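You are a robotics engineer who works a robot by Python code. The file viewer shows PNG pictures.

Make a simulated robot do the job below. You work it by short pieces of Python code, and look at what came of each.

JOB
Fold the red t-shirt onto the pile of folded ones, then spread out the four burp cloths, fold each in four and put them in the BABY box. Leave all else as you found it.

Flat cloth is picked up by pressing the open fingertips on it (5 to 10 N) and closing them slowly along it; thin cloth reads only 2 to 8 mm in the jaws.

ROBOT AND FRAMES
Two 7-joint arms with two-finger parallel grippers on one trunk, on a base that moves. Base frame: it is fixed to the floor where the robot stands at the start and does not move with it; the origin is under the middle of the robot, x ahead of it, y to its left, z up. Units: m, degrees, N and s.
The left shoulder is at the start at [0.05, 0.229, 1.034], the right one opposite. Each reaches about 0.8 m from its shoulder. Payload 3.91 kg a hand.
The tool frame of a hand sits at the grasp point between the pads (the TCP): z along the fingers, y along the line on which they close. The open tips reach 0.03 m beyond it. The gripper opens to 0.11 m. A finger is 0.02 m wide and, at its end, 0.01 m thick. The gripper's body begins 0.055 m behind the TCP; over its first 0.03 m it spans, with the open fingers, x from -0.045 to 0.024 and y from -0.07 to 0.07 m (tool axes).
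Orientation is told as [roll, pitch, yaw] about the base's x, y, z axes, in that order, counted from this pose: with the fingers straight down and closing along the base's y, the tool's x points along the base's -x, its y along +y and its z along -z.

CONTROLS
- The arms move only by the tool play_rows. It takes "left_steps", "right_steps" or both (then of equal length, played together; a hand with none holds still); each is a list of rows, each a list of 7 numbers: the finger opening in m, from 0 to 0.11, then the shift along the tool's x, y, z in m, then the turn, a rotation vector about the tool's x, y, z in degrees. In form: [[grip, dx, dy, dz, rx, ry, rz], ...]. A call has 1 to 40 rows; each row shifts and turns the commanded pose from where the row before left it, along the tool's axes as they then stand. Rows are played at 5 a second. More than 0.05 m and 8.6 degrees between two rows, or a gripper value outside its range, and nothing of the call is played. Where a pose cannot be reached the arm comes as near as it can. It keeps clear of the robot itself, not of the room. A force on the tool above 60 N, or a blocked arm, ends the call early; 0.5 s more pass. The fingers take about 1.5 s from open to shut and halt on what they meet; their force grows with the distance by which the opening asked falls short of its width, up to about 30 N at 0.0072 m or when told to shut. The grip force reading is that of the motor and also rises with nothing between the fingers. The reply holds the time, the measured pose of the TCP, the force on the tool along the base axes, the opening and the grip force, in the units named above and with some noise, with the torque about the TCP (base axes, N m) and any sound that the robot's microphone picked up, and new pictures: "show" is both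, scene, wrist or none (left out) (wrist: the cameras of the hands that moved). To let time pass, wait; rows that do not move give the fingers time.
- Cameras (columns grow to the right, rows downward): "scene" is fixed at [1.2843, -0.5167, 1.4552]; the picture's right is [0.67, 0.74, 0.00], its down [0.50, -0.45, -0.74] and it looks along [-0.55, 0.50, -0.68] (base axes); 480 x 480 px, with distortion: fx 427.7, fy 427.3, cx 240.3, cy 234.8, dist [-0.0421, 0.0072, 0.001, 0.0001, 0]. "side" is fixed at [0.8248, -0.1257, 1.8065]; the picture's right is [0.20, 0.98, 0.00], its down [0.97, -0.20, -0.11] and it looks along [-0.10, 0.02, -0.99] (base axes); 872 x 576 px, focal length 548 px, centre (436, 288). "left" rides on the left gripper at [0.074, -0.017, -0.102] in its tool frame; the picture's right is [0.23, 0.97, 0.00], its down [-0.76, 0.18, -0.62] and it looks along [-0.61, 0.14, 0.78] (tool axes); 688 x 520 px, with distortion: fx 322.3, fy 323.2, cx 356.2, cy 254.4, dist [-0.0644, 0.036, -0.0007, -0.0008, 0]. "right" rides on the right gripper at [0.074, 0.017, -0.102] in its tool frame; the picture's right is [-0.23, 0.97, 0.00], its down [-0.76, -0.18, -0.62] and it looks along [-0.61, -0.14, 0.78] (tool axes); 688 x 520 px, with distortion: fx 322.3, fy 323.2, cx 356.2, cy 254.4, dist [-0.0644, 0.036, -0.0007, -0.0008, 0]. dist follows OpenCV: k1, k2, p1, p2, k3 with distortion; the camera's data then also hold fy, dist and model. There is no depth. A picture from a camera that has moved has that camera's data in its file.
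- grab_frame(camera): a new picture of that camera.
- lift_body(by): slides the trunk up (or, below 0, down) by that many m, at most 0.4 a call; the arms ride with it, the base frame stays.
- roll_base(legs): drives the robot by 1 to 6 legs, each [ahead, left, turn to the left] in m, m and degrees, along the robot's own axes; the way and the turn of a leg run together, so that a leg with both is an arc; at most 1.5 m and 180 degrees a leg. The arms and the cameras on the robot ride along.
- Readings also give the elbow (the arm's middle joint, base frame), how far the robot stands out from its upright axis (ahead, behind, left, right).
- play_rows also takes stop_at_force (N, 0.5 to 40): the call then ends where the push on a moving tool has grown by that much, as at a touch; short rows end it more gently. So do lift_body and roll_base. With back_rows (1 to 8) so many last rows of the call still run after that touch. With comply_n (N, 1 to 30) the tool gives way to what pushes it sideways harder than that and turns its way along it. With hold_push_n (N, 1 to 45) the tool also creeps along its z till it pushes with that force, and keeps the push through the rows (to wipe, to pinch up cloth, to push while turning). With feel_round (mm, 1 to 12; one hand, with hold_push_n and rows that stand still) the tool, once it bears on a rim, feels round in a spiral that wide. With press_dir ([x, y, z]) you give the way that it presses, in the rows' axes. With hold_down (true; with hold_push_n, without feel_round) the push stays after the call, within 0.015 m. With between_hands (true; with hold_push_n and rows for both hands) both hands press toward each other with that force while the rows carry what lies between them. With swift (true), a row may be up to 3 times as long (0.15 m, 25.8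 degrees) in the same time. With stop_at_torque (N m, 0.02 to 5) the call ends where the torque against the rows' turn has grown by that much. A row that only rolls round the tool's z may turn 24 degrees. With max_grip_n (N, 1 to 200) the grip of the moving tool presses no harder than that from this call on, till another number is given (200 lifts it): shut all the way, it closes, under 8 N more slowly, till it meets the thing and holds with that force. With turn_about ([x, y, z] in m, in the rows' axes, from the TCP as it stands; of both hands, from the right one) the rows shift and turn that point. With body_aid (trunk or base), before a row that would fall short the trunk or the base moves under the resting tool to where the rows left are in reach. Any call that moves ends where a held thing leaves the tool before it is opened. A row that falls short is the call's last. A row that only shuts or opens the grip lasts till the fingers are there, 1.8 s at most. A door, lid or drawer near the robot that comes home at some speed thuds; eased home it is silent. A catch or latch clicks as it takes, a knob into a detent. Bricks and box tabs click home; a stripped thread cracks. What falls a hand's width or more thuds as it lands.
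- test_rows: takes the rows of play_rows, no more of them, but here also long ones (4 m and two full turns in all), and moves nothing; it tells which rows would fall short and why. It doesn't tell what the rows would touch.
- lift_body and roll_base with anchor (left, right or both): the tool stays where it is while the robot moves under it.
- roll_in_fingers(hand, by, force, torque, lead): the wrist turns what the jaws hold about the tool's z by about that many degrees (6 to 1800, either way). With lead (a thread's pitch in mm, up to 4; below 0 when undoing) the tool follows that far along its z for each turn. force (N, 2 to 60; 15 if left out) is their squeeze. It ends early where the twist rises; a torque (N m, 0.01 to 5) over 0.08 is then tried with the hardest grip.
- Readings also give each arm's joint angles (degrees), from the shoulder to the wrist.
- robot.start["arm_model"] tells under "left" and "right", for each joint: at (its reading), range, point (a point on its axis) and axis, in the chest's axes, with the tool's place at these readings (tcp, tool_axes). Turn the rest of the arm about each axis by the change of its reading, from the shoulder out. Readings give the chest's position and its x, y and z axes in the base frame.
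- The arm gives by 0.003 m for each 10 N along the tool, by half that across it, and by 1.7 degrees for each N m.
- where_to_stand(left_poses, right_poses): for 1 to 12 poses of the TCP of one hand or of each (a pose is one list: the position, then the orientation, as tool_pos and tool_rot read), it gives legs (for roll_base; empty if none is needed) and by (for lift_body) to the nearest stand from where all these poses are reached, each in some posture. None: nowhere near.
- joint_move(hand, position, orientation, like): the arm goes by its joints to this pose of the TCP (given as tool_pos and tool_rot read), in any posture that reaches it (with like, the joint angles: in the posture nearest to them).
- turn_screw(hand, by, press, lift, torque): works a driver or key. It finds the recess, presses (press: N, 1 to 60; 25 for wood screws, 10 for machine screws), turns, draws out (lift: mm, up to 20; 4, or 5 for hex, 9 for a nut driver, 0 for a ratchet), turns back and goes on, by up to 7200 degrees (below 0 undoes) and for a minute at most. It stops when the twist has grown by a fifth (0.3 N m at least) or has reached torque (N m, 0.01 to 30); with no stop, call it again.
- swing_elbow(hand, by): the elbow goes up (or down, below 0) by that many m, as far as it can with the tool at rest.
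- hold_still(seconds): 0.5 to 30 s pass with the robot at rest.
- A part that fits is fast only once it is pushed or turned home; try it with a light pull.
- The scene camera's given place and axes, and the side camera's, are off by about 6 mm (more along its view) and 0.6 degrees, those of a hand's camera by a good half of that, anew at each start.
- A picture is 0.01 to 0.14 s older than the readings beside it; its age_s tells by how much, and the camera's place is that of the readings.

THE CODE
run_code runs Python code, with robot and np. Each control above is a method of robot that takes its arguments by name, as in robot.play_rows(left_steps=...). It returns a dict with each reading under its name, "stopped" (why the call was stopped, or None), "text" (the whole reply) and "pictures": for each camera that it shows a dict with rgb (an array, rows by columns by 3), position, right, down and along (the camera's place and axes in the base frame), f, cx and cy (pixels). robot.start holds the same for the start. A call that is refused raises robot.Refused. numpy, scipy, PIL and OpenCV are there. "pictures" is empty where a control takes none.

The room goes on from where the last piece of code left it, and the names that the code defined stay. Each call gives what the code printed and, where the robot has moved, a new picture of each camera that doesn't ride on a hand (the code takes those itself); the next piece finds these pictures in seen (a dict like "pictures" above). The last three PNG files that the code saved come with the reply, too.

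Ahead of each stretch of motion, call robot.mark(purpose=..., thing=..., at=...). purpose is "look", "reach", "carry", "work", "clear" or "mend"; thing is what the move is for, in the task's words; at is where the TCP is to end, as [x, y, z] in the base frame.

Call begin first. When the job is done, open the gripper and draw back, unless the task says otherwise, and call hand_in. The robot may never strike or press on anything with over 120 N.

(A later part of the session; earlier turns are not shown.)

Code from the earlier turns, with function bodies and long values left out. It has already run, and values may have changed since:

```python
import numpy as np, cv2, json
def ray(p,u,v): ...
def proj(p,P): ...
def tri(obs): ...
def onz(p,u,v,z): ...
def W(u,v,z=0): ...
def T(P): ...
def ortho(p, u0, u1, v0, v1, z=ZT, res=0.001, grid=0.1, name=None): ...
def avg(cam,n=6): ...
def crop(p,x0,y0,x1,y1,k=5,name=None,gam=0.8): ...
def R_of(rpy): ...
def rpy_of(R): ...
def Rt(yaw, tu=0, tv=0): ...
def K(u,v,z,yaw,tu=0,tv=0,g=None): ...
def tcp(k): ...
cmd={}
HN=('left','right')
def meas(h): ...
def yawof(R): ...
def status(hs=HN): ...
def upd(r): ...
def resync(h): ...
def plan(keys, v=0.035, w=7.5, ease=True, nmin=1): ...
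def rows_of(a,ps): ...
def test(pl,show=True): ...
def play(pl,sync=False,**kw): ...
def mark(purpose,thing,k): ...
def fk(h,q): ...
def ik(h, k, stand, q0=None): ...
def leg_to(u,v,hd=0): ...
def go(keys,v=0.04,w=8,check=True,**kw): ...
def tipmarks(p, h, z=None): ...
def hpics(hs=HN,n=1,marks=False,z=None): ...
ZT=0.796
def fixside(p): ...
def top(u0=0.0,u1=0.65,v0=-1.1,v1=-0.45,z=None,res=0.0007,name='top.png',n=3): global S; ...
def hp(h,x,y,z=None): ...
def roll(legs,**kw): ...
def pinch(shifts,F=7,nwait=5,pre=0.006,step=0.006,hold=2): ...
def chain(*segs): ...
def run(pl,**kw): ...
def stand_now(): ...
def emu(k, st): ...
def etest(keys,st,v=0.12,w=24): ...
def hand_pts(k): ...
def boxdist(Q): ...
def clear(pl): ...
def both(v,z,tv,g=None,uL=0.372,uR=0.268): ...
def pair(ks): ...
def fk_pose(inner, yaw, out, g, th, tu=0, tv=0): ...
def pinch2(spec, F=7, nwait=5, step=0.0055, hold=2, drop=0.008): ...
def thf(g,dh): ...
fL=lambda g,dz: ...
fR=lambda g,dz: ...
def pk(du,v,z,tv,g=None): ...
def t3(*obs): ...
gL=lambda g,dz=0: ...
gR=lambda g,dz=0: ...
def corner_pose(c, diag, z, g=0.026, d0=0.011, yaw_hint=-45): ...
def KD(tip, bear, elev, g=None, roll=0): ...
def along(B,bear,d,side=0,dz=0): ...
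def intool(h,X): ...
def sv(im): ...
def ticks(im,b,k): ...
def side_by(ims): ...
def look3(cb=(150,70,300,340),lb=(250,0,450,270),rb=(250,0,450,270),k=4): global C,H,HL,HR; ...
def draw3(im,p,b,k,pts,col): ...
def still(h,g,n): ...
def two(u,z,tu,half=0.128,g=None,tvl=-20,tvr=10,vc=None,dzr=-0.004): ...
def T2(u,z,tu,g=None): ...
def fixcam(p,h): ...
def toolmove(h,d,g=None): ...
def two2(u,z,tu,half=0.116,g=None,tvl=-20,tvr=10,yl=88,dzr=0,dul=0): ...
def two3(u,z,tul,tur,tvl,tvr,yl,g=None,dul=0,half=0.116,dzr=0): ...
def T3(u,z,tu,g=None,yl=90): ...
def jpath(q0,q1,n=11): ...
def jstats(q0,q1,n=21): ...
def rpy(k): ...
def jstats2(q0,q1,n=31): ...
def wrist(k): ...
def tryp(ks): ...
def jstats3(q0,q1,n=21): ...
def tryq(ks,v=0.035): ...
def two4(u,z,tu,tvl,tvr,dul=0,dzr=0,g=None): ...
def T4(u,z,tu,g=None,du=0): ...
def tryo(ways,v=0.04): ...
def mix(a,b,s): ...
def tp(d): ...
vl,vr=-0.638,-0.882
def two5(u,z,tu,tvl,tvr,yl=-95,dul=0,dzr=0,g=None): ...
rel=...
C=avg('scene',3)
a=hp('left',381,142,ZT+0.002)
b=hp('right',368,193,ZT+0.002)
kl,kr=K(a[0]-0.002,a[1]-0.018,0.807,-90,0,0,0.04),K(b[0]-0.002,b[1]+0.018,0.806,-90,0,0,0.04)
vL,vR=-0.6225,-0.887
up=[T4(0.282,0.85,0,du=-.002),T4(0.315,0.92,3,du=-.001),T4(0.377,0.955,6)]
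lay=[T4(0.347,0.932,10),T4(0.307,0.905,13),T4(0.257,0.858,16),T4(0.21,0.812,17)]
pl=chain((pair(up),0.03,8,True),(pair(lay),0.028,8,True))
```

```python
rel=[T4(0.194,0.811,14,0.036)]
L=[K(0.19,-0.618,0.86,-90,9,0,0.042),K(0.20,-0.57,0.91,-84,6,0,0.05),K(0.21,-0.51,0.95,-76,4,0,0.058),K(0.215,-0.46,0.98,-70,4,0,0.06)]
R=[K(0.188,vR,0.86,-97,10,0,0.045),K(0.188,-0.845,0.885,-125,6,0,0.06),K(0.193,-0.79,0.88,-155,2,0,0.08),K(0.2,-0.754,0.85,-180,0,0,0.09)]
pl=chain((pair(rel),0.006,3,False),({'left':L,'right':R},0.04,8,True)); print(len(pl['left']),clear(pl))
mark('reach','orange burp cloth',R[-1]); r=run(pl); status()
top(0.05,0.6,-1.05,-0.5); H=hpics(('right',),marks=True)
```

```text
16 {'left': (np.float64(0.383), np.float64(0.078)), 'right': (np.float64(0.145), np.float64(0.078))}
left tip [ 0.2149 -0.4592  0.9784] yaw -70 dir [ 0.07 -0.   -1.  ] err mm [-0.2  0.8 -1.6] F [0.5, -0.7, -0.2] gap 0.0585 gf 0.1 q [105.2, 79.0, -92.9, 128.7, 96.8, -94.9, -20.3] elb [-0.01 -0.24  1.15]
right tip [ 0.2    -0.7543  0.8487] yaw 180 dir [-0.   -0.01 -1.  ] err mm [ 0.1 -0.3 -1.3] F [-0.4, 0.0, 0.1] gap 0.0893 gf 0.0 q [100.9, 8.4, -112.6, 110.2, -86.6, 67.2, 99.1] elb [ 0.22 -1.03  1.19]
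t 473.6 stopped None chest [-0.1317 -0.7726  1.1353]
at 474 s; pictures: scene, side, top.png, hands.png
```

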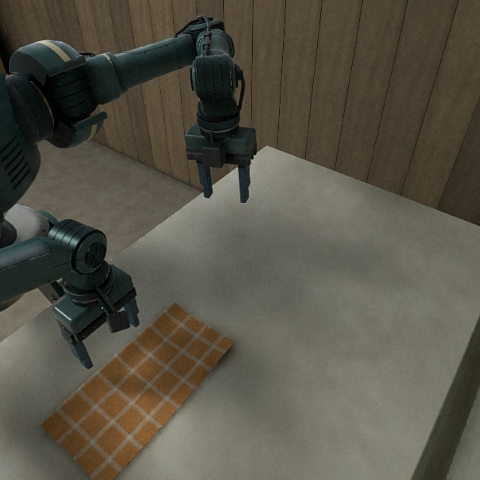

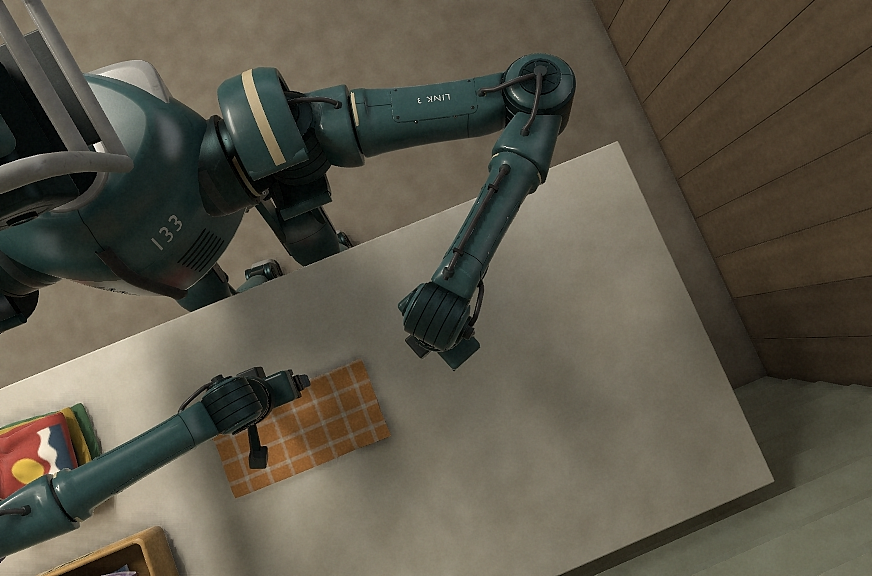

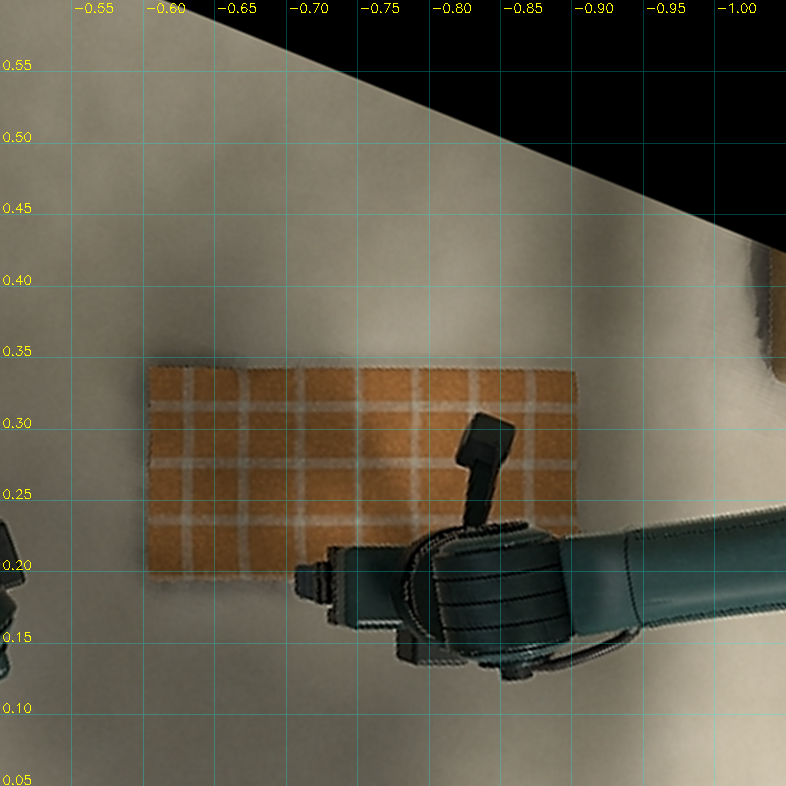

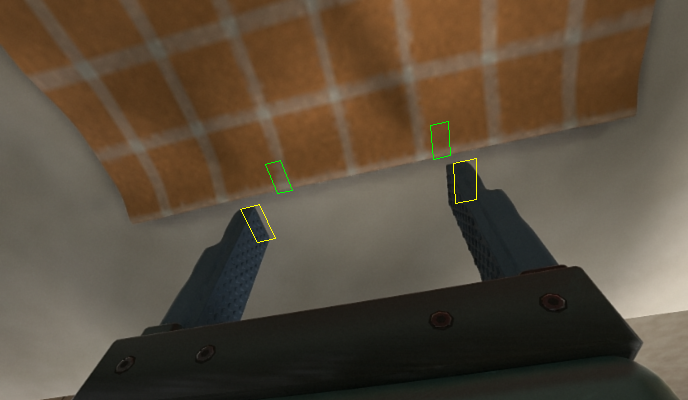

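```python
H['right']=fixcam(avg('right',2),'right')
a,b=hp('right',132,222,ZT+0.006),hp('right',637,113,ZT+0.006); e=hp('right',360,173,ZT+0.006); print(a,b,(a+b)/2,e)
vm=(a[1]+b[1])/2+0.0015
k=K(e[0]+0.0065,vm,0.807,-180,0,0,0.09)
mark('work','orange burp cloth',k); go({'right':[k]},0.02,8)
r=pinch({'right':0},F=7,step=0.009); status()
top(0.05,0.45,-0.95,-0.55,res=0.0005); H=hpics(('right',))
C=avg('scene',3); sv(ticks(crop(C,20,280,260,480,4,gam=.8),(20,280,260,480),4))
```

```text
[ 0.1948 -0.6039  0.802 ] [ 0.1928 -0.913   0.802 ] [ 0.1938 -0.7585  0.802 ] [ 0.1927 -0.7588  0.802 ]
left tip [ 0.2146 -0.4597  0.9783] yaw -70 dir [ 0.07 -0.   -1.  ] err mm [-0.4  0.3 -1.7] F [0.7, -0.4, -0.2] gap 0.0585 gf 0.0 q [105.2, 78.9, -93.0, 128.7, 96.7, -94.8, -20.2] elb [-0.01 -0.24  1.15]
right tip [ 0.1995 -0.7567  0.8   ] yaw 180 dir [ 0.01 -0.   -1.  ] err mm [-0.1  0.1  2.2] F [-0.4, 0.7, 7.2] gap 0.0049 gf 27.0 q [96.1, 7.0, -117.7, 108.3, -93.0, 62.5, 101.0] elb [ 0.23 -1.02  1.16]
t 480.7 stopped None chest [-0.132  -0.7727  1.1357]
at 481 s; pictures: scene, side, top.png, hands.png, p67.png
```

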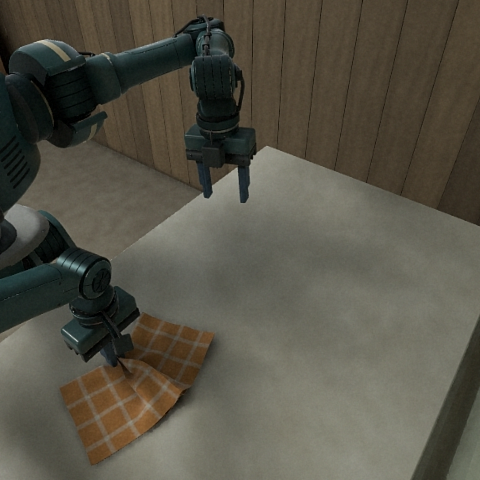

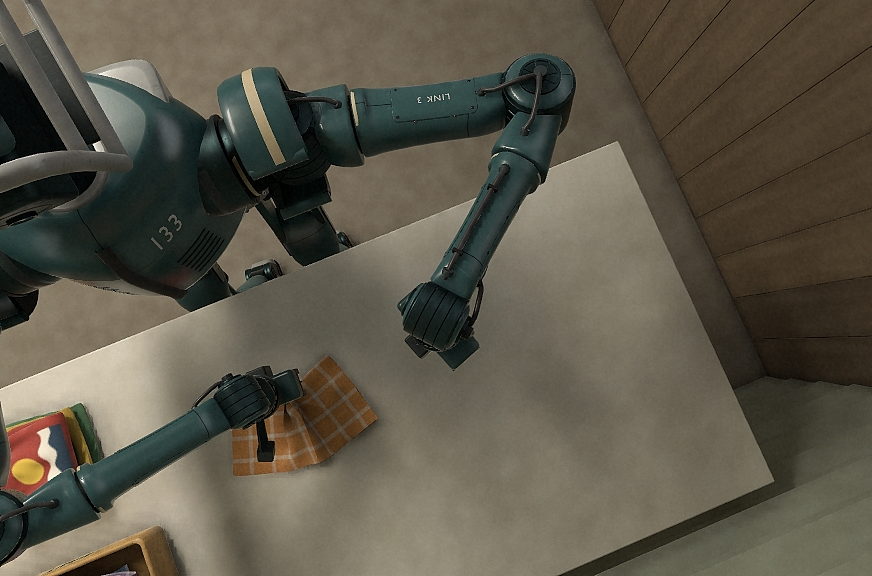

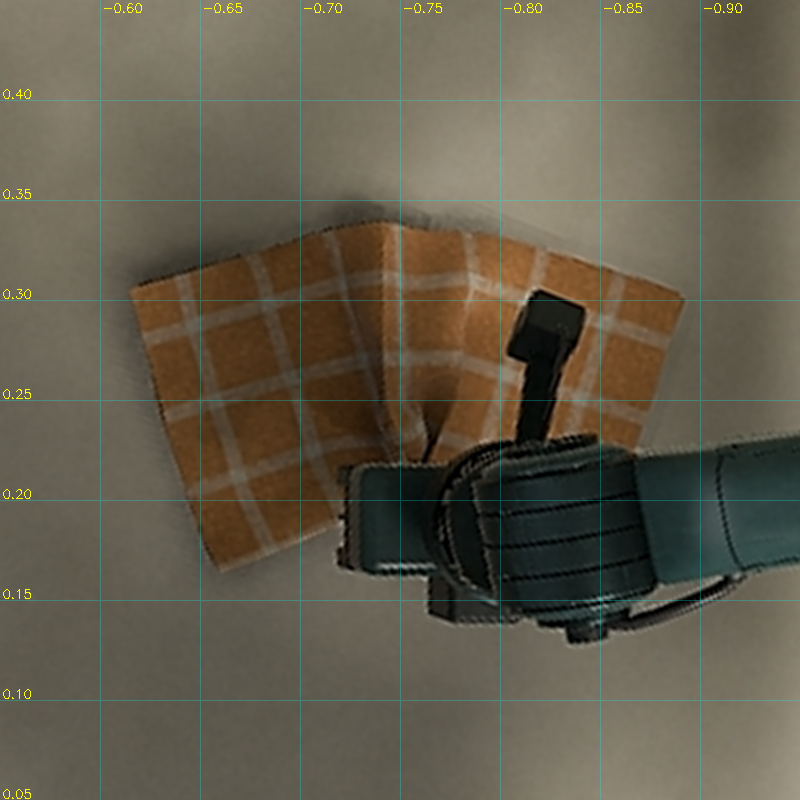

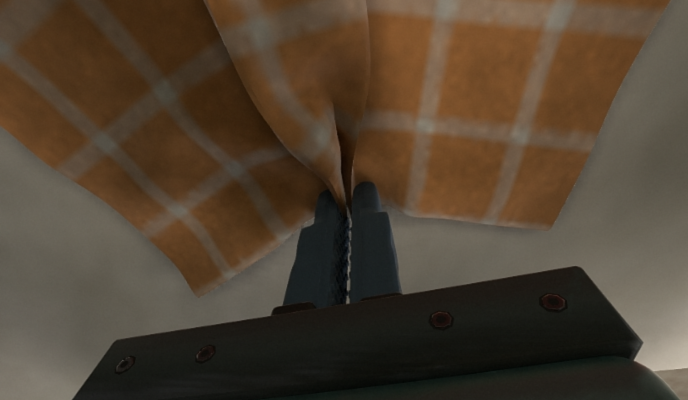

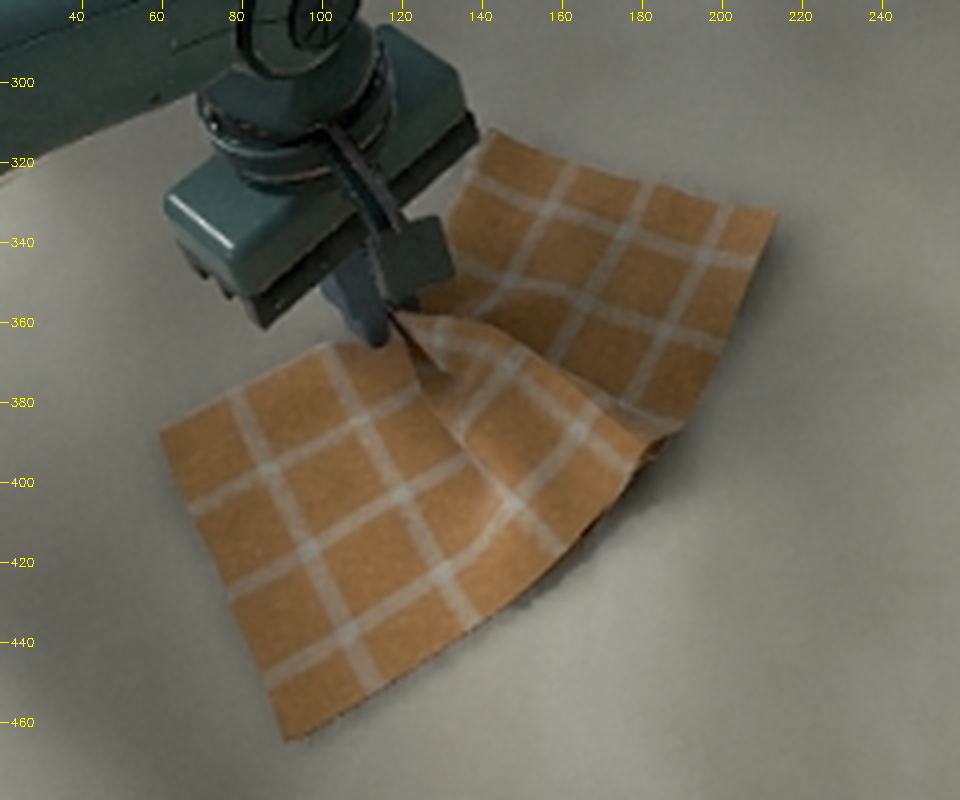

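```python
ks=[K(0.1995,-0.7565,0.806,-180,0,0,0.016)]
ks2=[K(0.2,-0.7565,0.835,-180,0,0,0.032),K(0.23,-0.756,0.855,-180,0,0,0.046),K(0.265,-0.755,0.842,-180,0,0,0.056)]
pl=chain(({'right':ks},0.004,8,False),({'right':ks2},0.025,8,True))
mark('reach','orange burp cloth',ks2[-1]); r=run(pl); status()
H=hpics(('right',),marks=True); C=avg('scene',3); sv(ticks(crop(C,20,280,260,480,4,gam=.8),(20,280,260,480),4)); top(0.05,0.45,-0.95,-0.55,res=0.0005)
```

```text
left tip [ 0.2149 -0.4597  0.9782] yaw -70 dir [ 0.07 -0.   -1.  ] err mm [-0.1  0.3 -1.8] F [0.6, -0.2, 0.0] gap 0.0585 gf 0.1 q [105.2, 78.9, -92.9, 128.7, 96.7, -94.8, -20.2] elb [-0.01 -0.24  1.15]
right tip [ 0.2652 -0.7558  0.8414] yaw -180 dir [-0. -0. -1.] err mm [ 0.3 -0.8 -0.6] F [-0.3, 0.1, 0.4] gap 0.057 gf 0.0 q [98.2, 9.0, -112.6, 97.4, -84.1, 68.2, 85.7] elb [ 0.22 -1.03  1.17]
t 483.1 stopped None chest [-0.1317 -0.7727  1.1357]
at 483 s; pictures: scene, side, hands.png, p68.png, top.png
```

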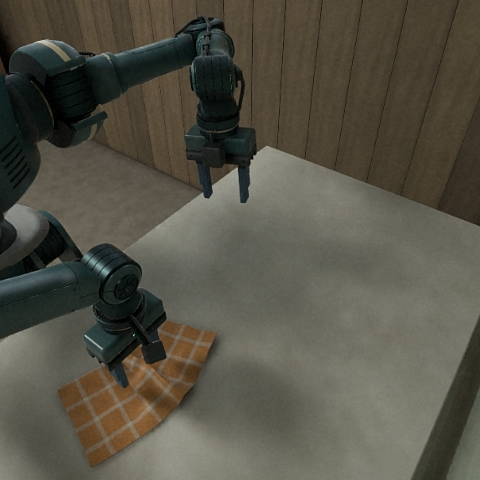

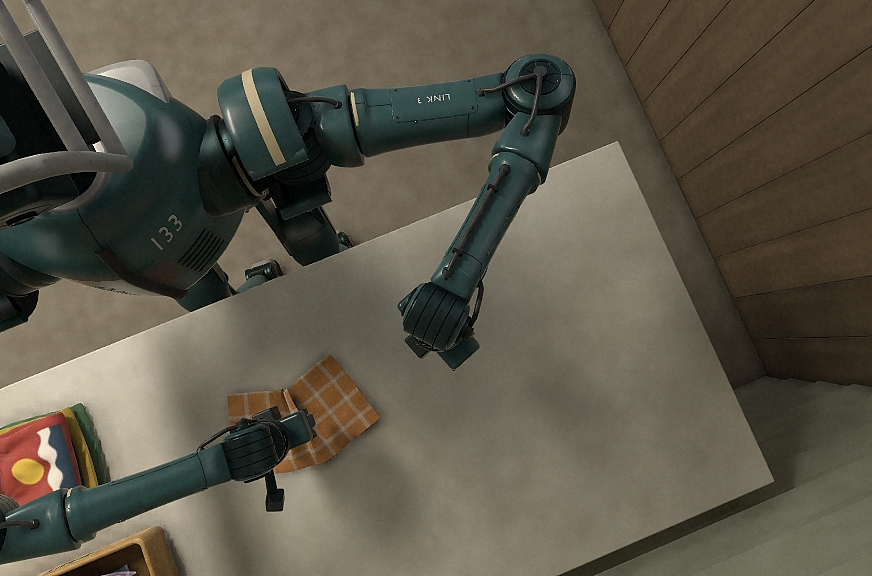

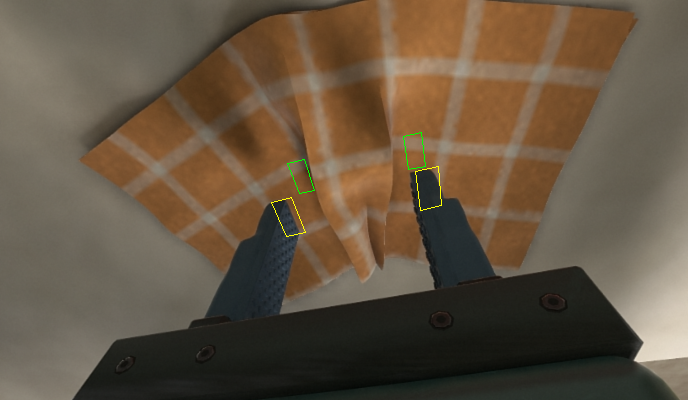

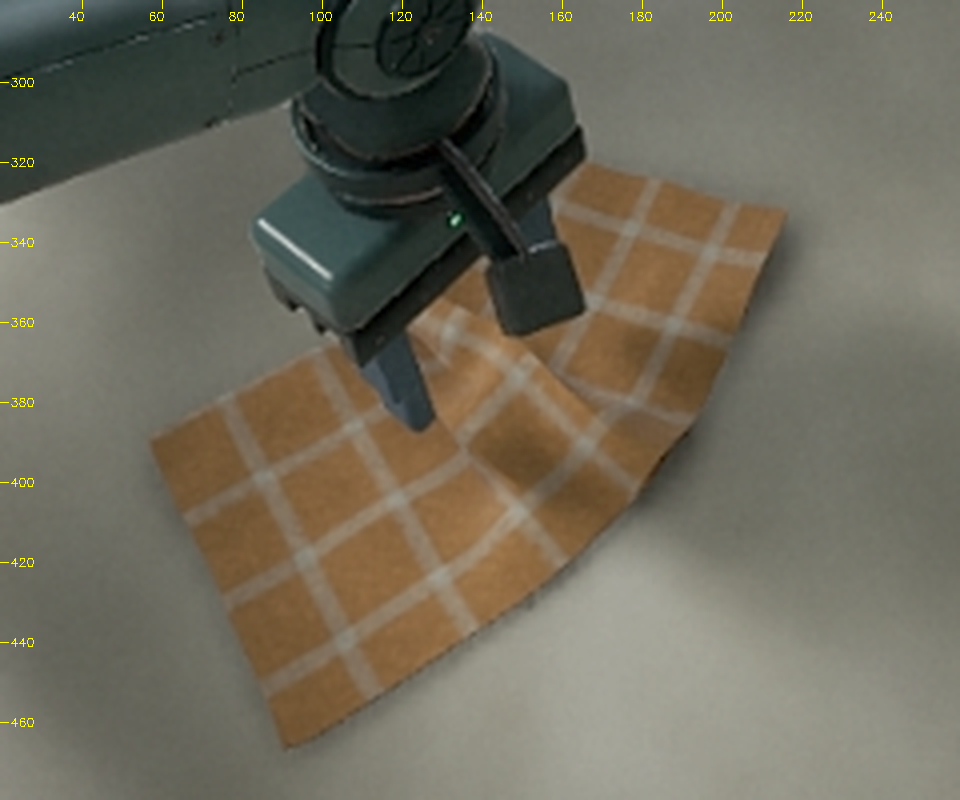

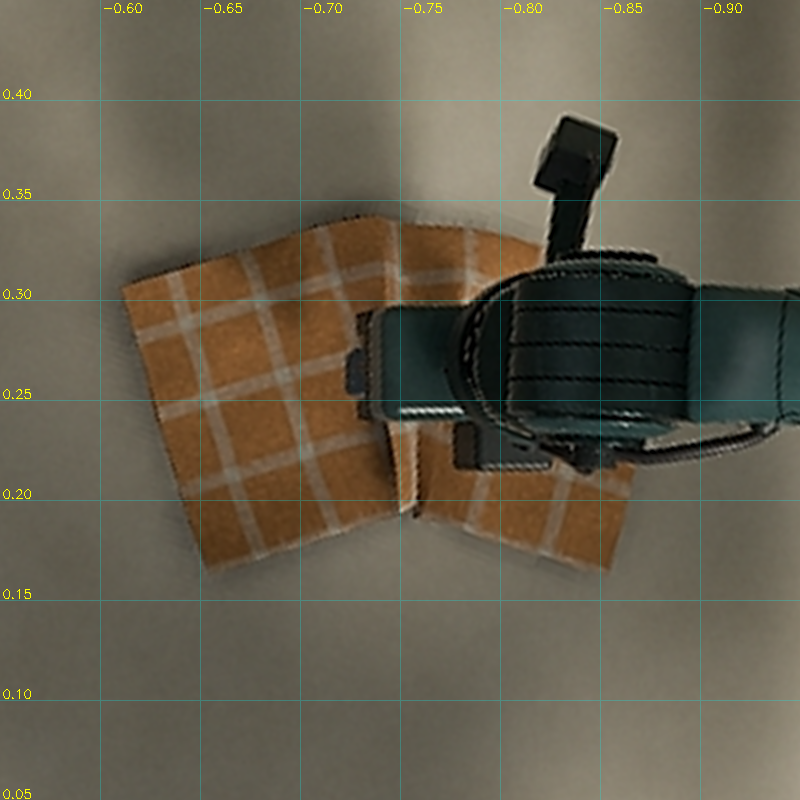

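```python
k=K(0.268,-0.7525,0.805,-180,0,0,0.054)
pl=plan({'right':[k]},0.018,8)
for i,g in enumerate((0.04,0.026,0.013,0.0)): pl['right'].append(K(0.268,-0.7525,0.805,-180,0,0,g))
pl['right'].append(dict(pl['right'][-1]))
mark('reach','orange burp cloth',k); r=run(pl); status()
H=hpics(('right',)); C=avg('scene',3); sv(ticks(crop(C,20,280,260,480,4,gam=.8),(20,280,260,480),4))
```

```text
left tip [ 0.2148 -0.4597  0.9782] yaw -70 dir [ 0.07 -0.   -1.  ] err mm [-0.2  0.3 -1.8] F [0.7, -0.4, -0.2] gap 0.0585 gf 0.0 q [105.2, 78.9, -93.0, 128.7, 96.7, -94.8, -20.2] elb [-0.01 -0.24  1.15]
right tip [ 0.2681 -0.7533  0.8048] yaw -180 dir [ 0. -0. -1.] err mm [ 0.2 -0.8 -0.2] F [-0.2, 0.3, 1.7] gap 0.0061 gf 12.4 q [94.2, 7.3, -115.1, 94.4, -87.4, 65.5, 85.6] elb [ 0.23 -1.02  1.15]
t 491.0 stopped None chest [-0.1318 -0.7727  1.1357]
at 491 s; pictures: scene, side, hands.png, p69.png
```

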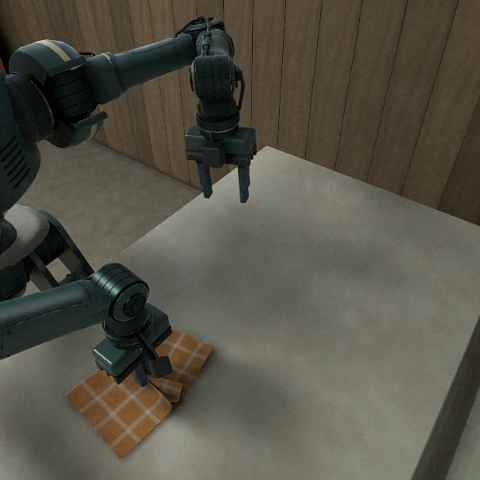

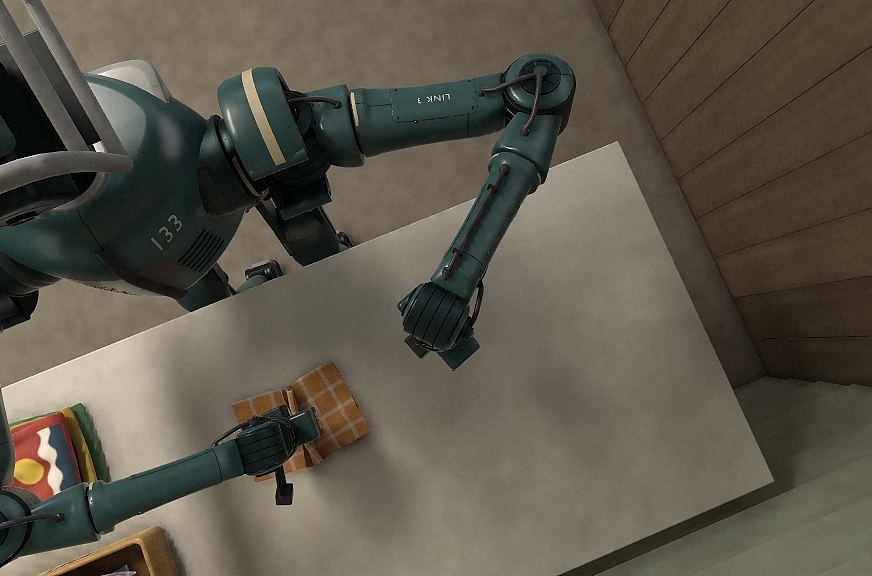

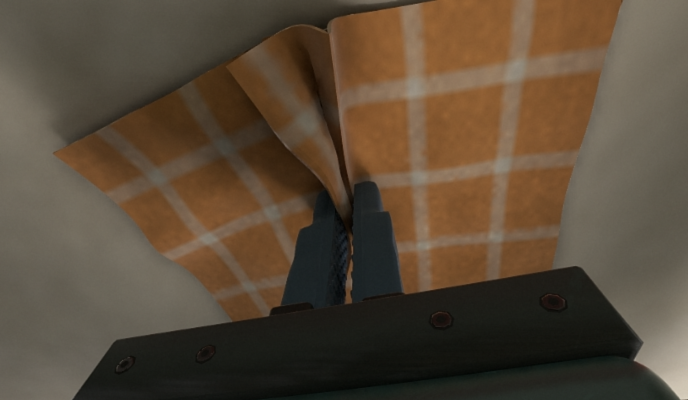

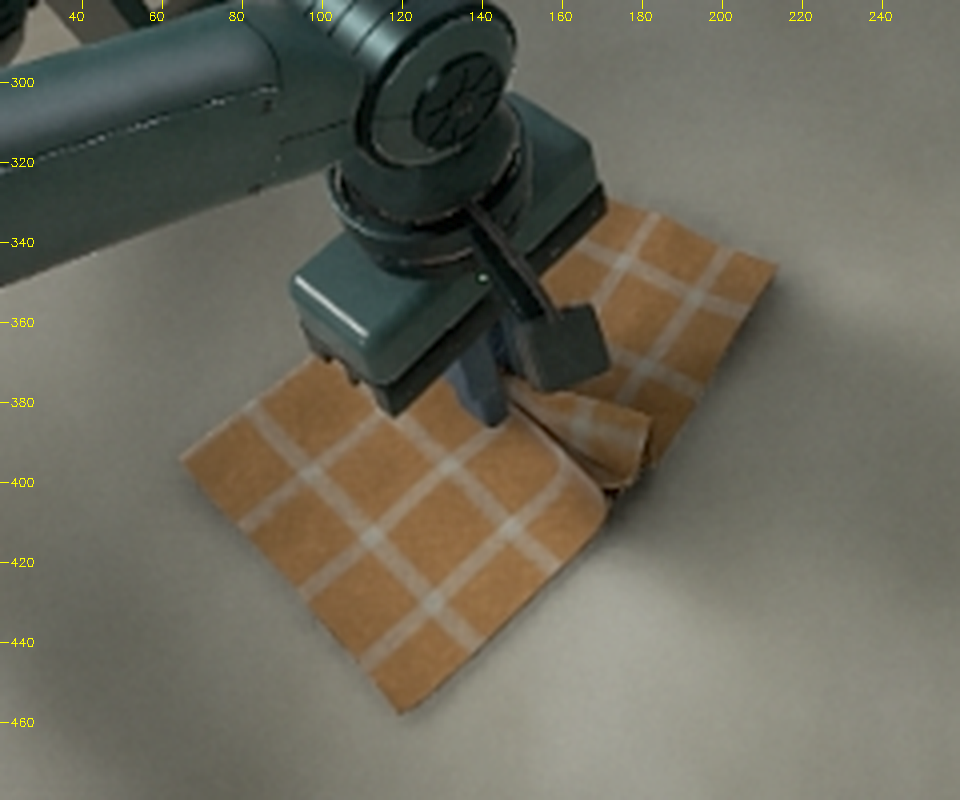

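```python
C=avg('scene',8); HR=fixcam(avg('right',4),'right'); HL=fixcam(avg('left',4),'left'); S=fixside(avg('side',6))
sv(side_by([ticks(crop(C,125,360,200,420,11,gam=.6),(125,360,200,420),11),ticks(crop(HR,210,0,420,310,4,gam=.6),(210,0,420,310),4)]))
x,y=proj(HL,W(0.268,-0.753,0.815)); print(x,y); b=(int(x)-90,max(0,int(y)-70),int(x)+90,int(y)+60)
sv(side_by([ticks(crop(HL,*b,6,gam=.7),b,6),ticks(crop(S,265,380,335,480,9,gam=.6),(265,380,335,480),9)]))
```

```text
269.7329870214479 313.91427734264266
at 491 s; pictures: p70.png, p71.png
```

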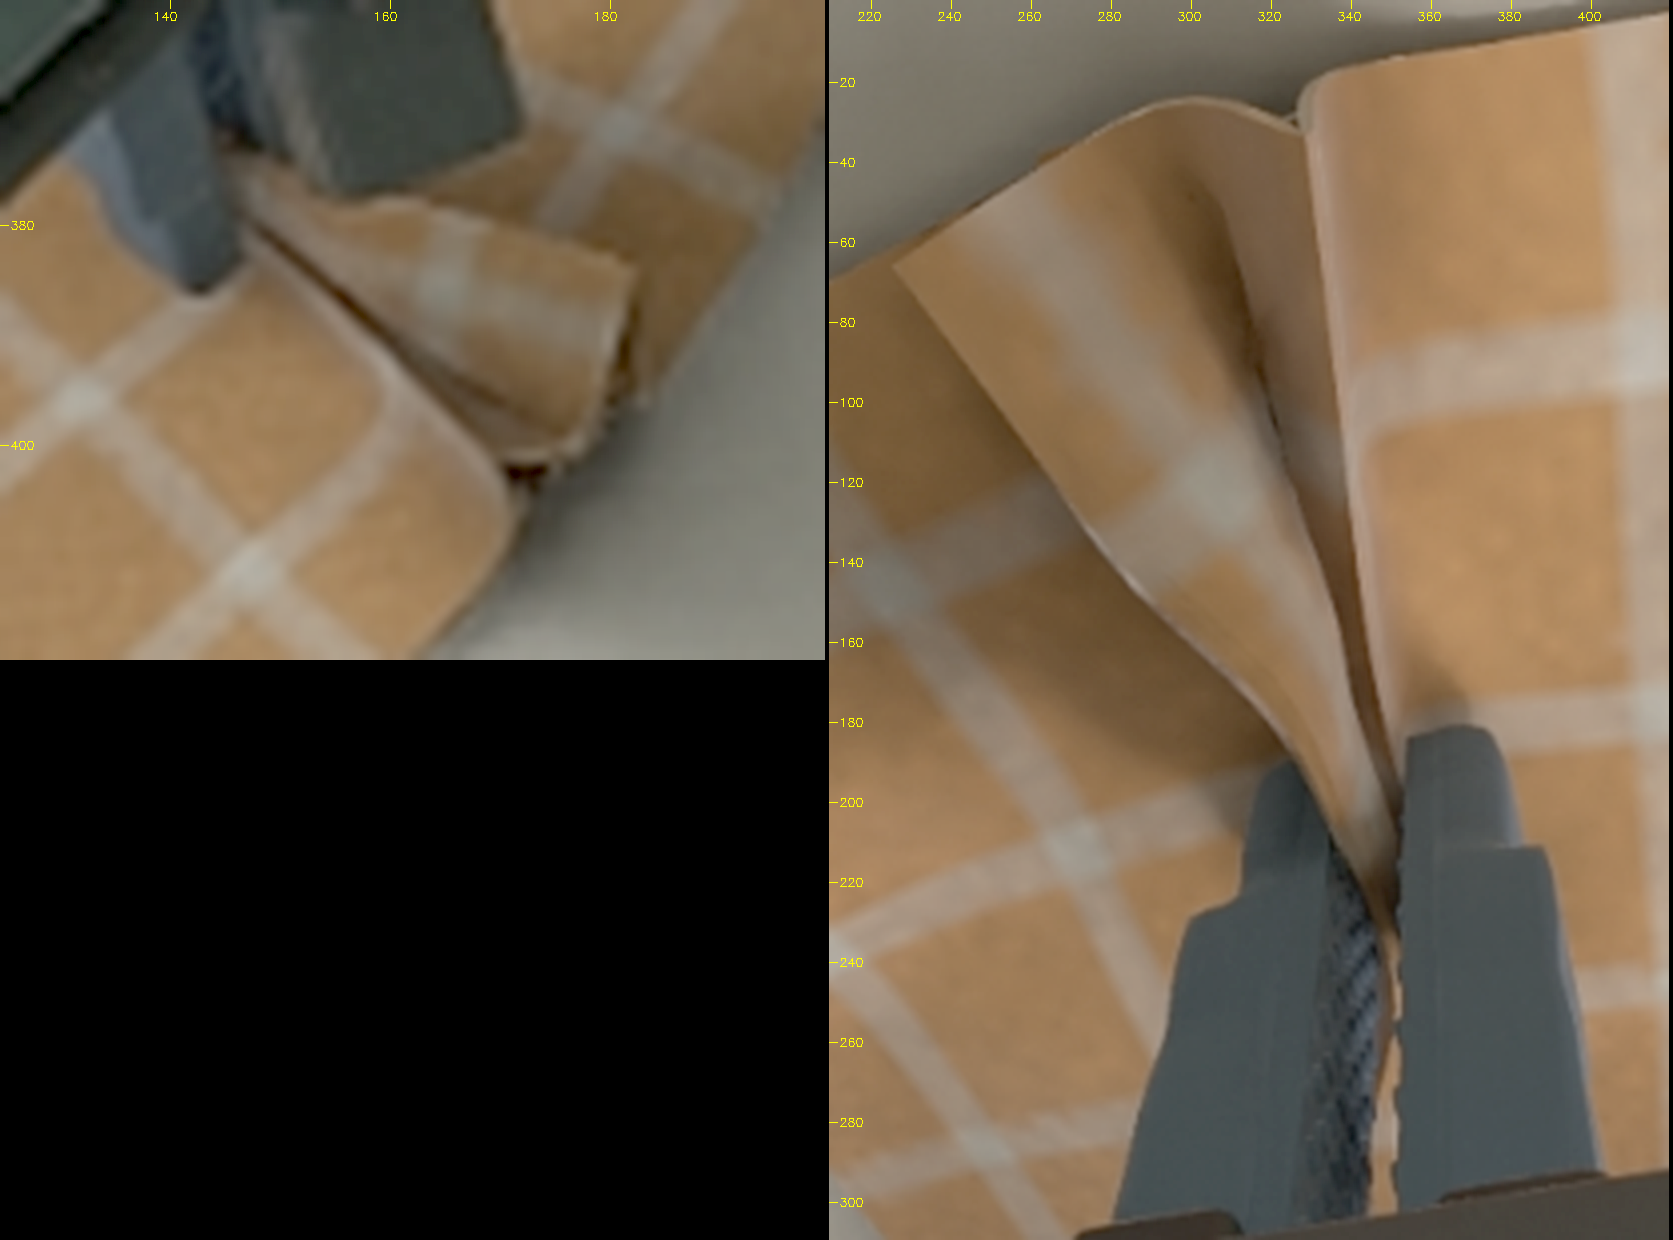

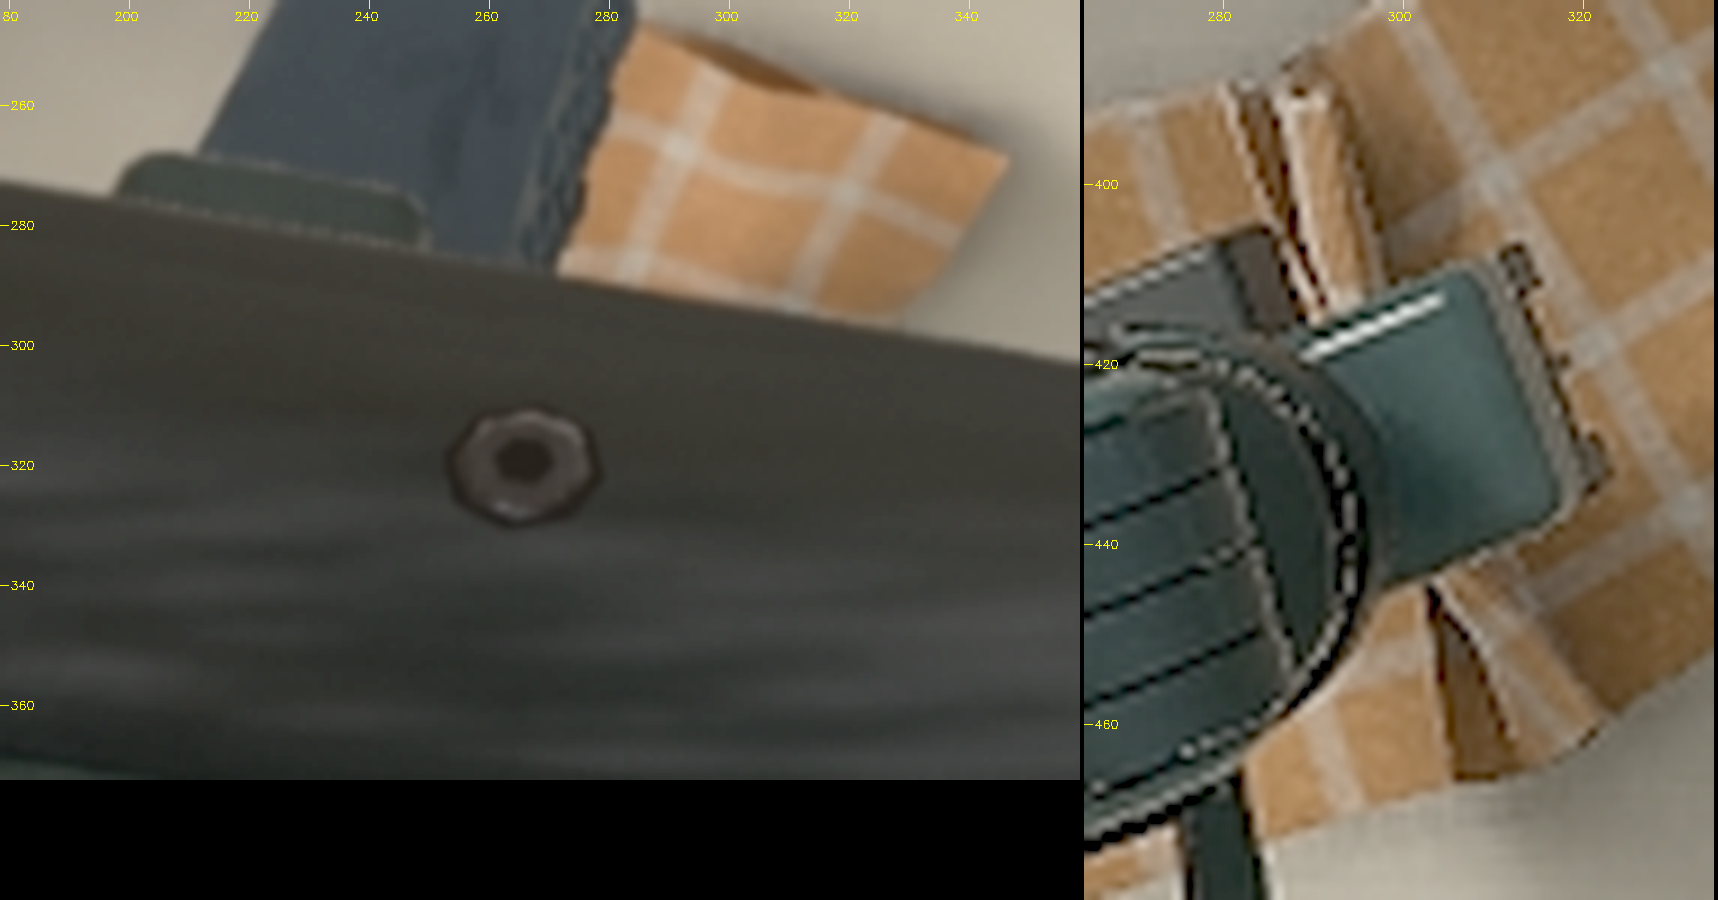

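```python
print('main end',t3((C,182.5,384),(HR,226,66),(S,322,460)))
print('main cross',t3((C,165,386),(HR,306,122)))
print('main crest at stripe',t3((C,167,379.5),(HR,281,140)))
print('small crest',t3((C,161,396),(HR,341,103)),t3((C,170.5,405),(HR,328,25),(S,305.5,466)))
print('valley',t3((C,176,401),(HR,300,24)))
m=meas('right')
for dz in (0,0.005,0.01,0.015,0.02,0.025,0.03): print(dz,np.round(proj(HR,m['tip']+m['R']@np.array([0.01,0.002,-dz])),1))
```

```text
main end (array([ 0.3339, -0.7283,  0.8251]), np.float64(0.0024))
main cross (array([ 0.3151, -0.7494,  0.8318]), np.float64(0.0016))
main crest at stripe (array([ 0.3118, -0.7405,  0.8347]), np.float64(0.0014))
small crest (array([ 0.3153, -0.7608,  0.8183]), np.float64(0.0013)) (array([ 0.3358, -0.7616,  0.8129]), np.float64(0.0019))
valley (array([ 0.3399, -0.7534,  0.818 ]), np.float64(0.002))
0 [348.1 183.1]
0.005 [348.  188.3]
0.01 [347.8 193.8]
0.015 [347.6 199.6]
0.02 [347.4 205.8]
0.025 [347.2 212.4]
0.03 [346.9 219.4]
at 491 s; pictures: none, as the robot has not moved
```

```python
k0=K(0.268,-0.7525,0.805,-180,0,0,0.014); k1=K(0.268,-0.7505,0.8255,-180,0,0,0.014)
pl={'right':[k0]}; sv0=dict(cmd); cmd['right']=k0; pl['right']+=plan({'right':[k1]},0.006,8,ease=False)['right']; cmd.update(sv0)
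mark('mend','orange burp cloth',k1); r=run(pl); status()
C=avg('scene',3); HR=fixcam(avg('right',2),'right')
sv(side_by([ticks(crop(C,125,345,200,420,11,gam=.6),(125,345,200,420),11),ticks(crop(HR,210,0,420,310,4,gam=.6),(210,0,420,310),4)]))
```

```text
left tip [ 0.2148 -0.4597  0.9781] yaw -70 dir [ 0.07 -0.   -1.  ] err mm [-0.2  0.3 -1.9] F [0.7, -0.4, -0.1] gap 0.0585 gf 0.0 q [105.2, 78.9, -93.0, 128.7, 96.7, -94.8, -20.2] elb [-0.01 -0.24  1.15]
right tip [ 0.2674 -0.7512  0.8249] yaw -180 dir [ 0. -0. -1.] err mm [-0.5 -0.8 -0.6] F [-0.3, 0.3, 0.1] gap 0.0141 gf 0.1 q [96.1, 7.7, -113.4, 95.5, -85.7, 67.2, 85.6] elb [ 0.23 -1.03  1.16]
t 497.2 stopped None chest [-0.1317 -0.7727  1.1357]
at 497 s; pictures: scene, side, p72.png
```

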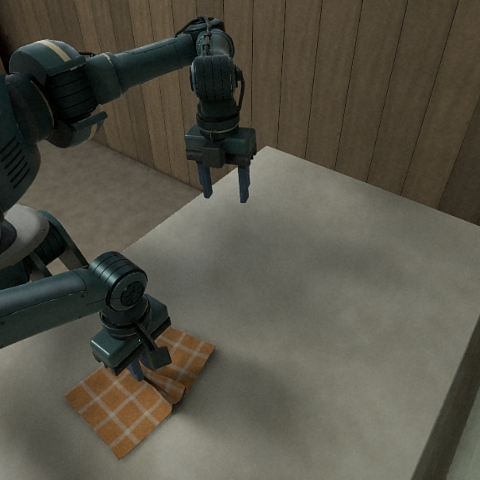

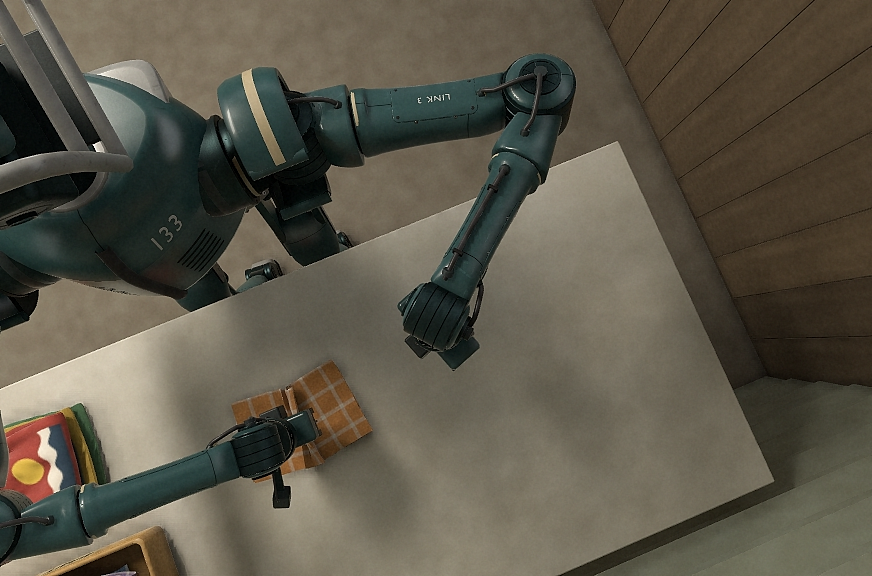

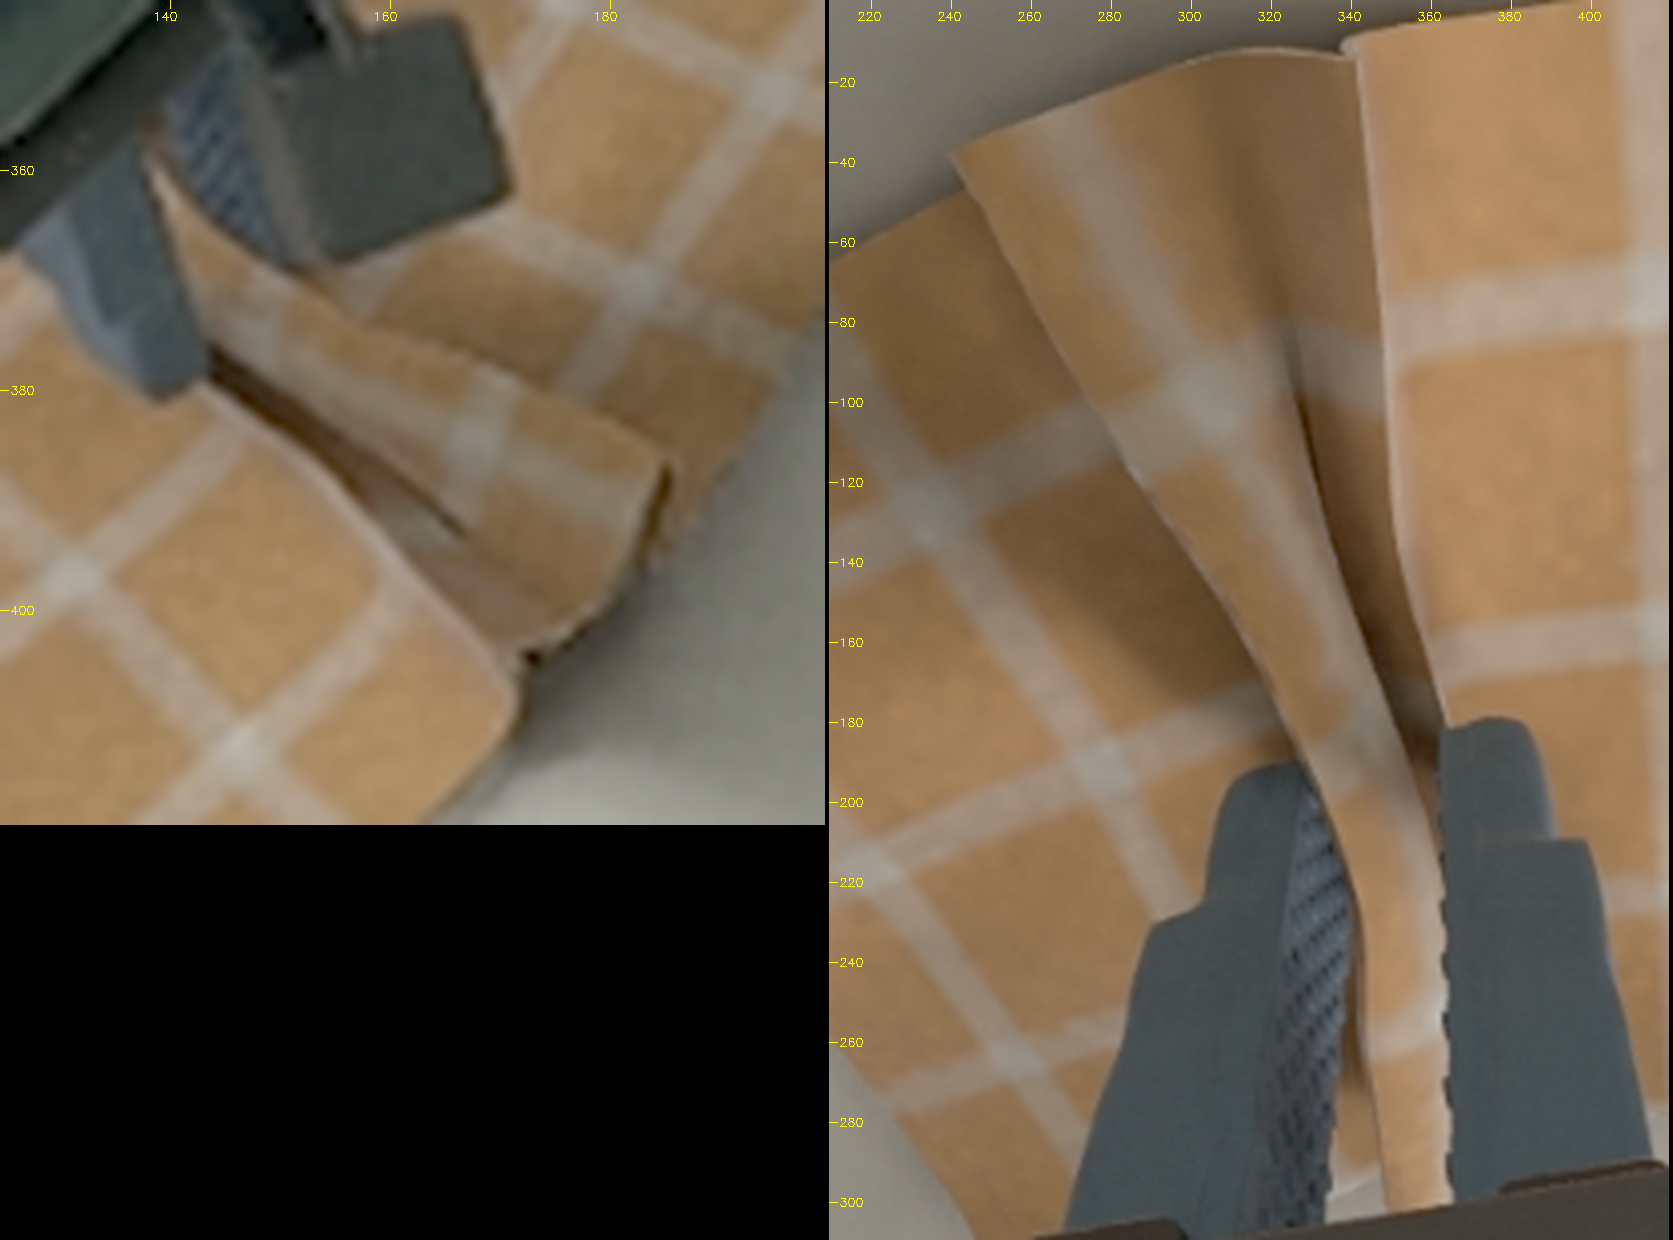

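```python
print('crest',t3((C,150,369.5),(HR,321,180)),t3((C,148,373),(HR,343,180)),'small',t3((C,146.5,382.5),(HR,361,166)))
k1=K(0.268,-0.7505,0.824,-180,0,0,0.0)
mark('reach','orange burp cloth',k1); r=run({'right':[dict(k1,g=0.013),k1,k1]}); status()
C=avg('scene',3); HR=fixcam(avg('right',2),'right')
sv(side_by([ticks(crop(C,125,345,200,420,11,gam=.6),(125,345,200,420),11),ticks(crop(HR,210,0,420,310,4,gam=.6),(210,0,420,310),4)]))
```

```text
crest (array([ 0.3024, -0.7548,  0.8767]), np.float64(0.0026)) (array([ 0.295 , -0.7571,  0.8613]), np.float64(0.0011)) small (array([ 0.2867, -0.7609,  0.8298]), np.float64(0.0006))
left tip [ 0.2149 -0.4597  0.9781] yaw -70 dir [ 0.07 -0.   -1.  ] err mm [-0.1  0.3 -1.9] F [0.7, -0.4, -0.2] gap 0.0585 gf 0.1 q [105.2, 78.9, -93.0, 128.7, 96.7, -94.8, -20.2] elb [-0.01 -0.24  1.15]
right tip [ 0.2676 -0.7516  0.8236] yaw -180 dir [ 0. -0. -1.] err mm [-0.2 -1.1 -0.4] F [-0.1, 0.1, 0.2] gap 0.0027 gf 29.8 q [96.0, 7.7, -113.5, 95.4, -85.8, 67.1, 85.7] elb [ 0.23 -1.03  1.16]
t 498.1 stopped None chest [-0.1317 -0.7727  1.1357]
at 498 s; pictures: scene, side, p73.png
```

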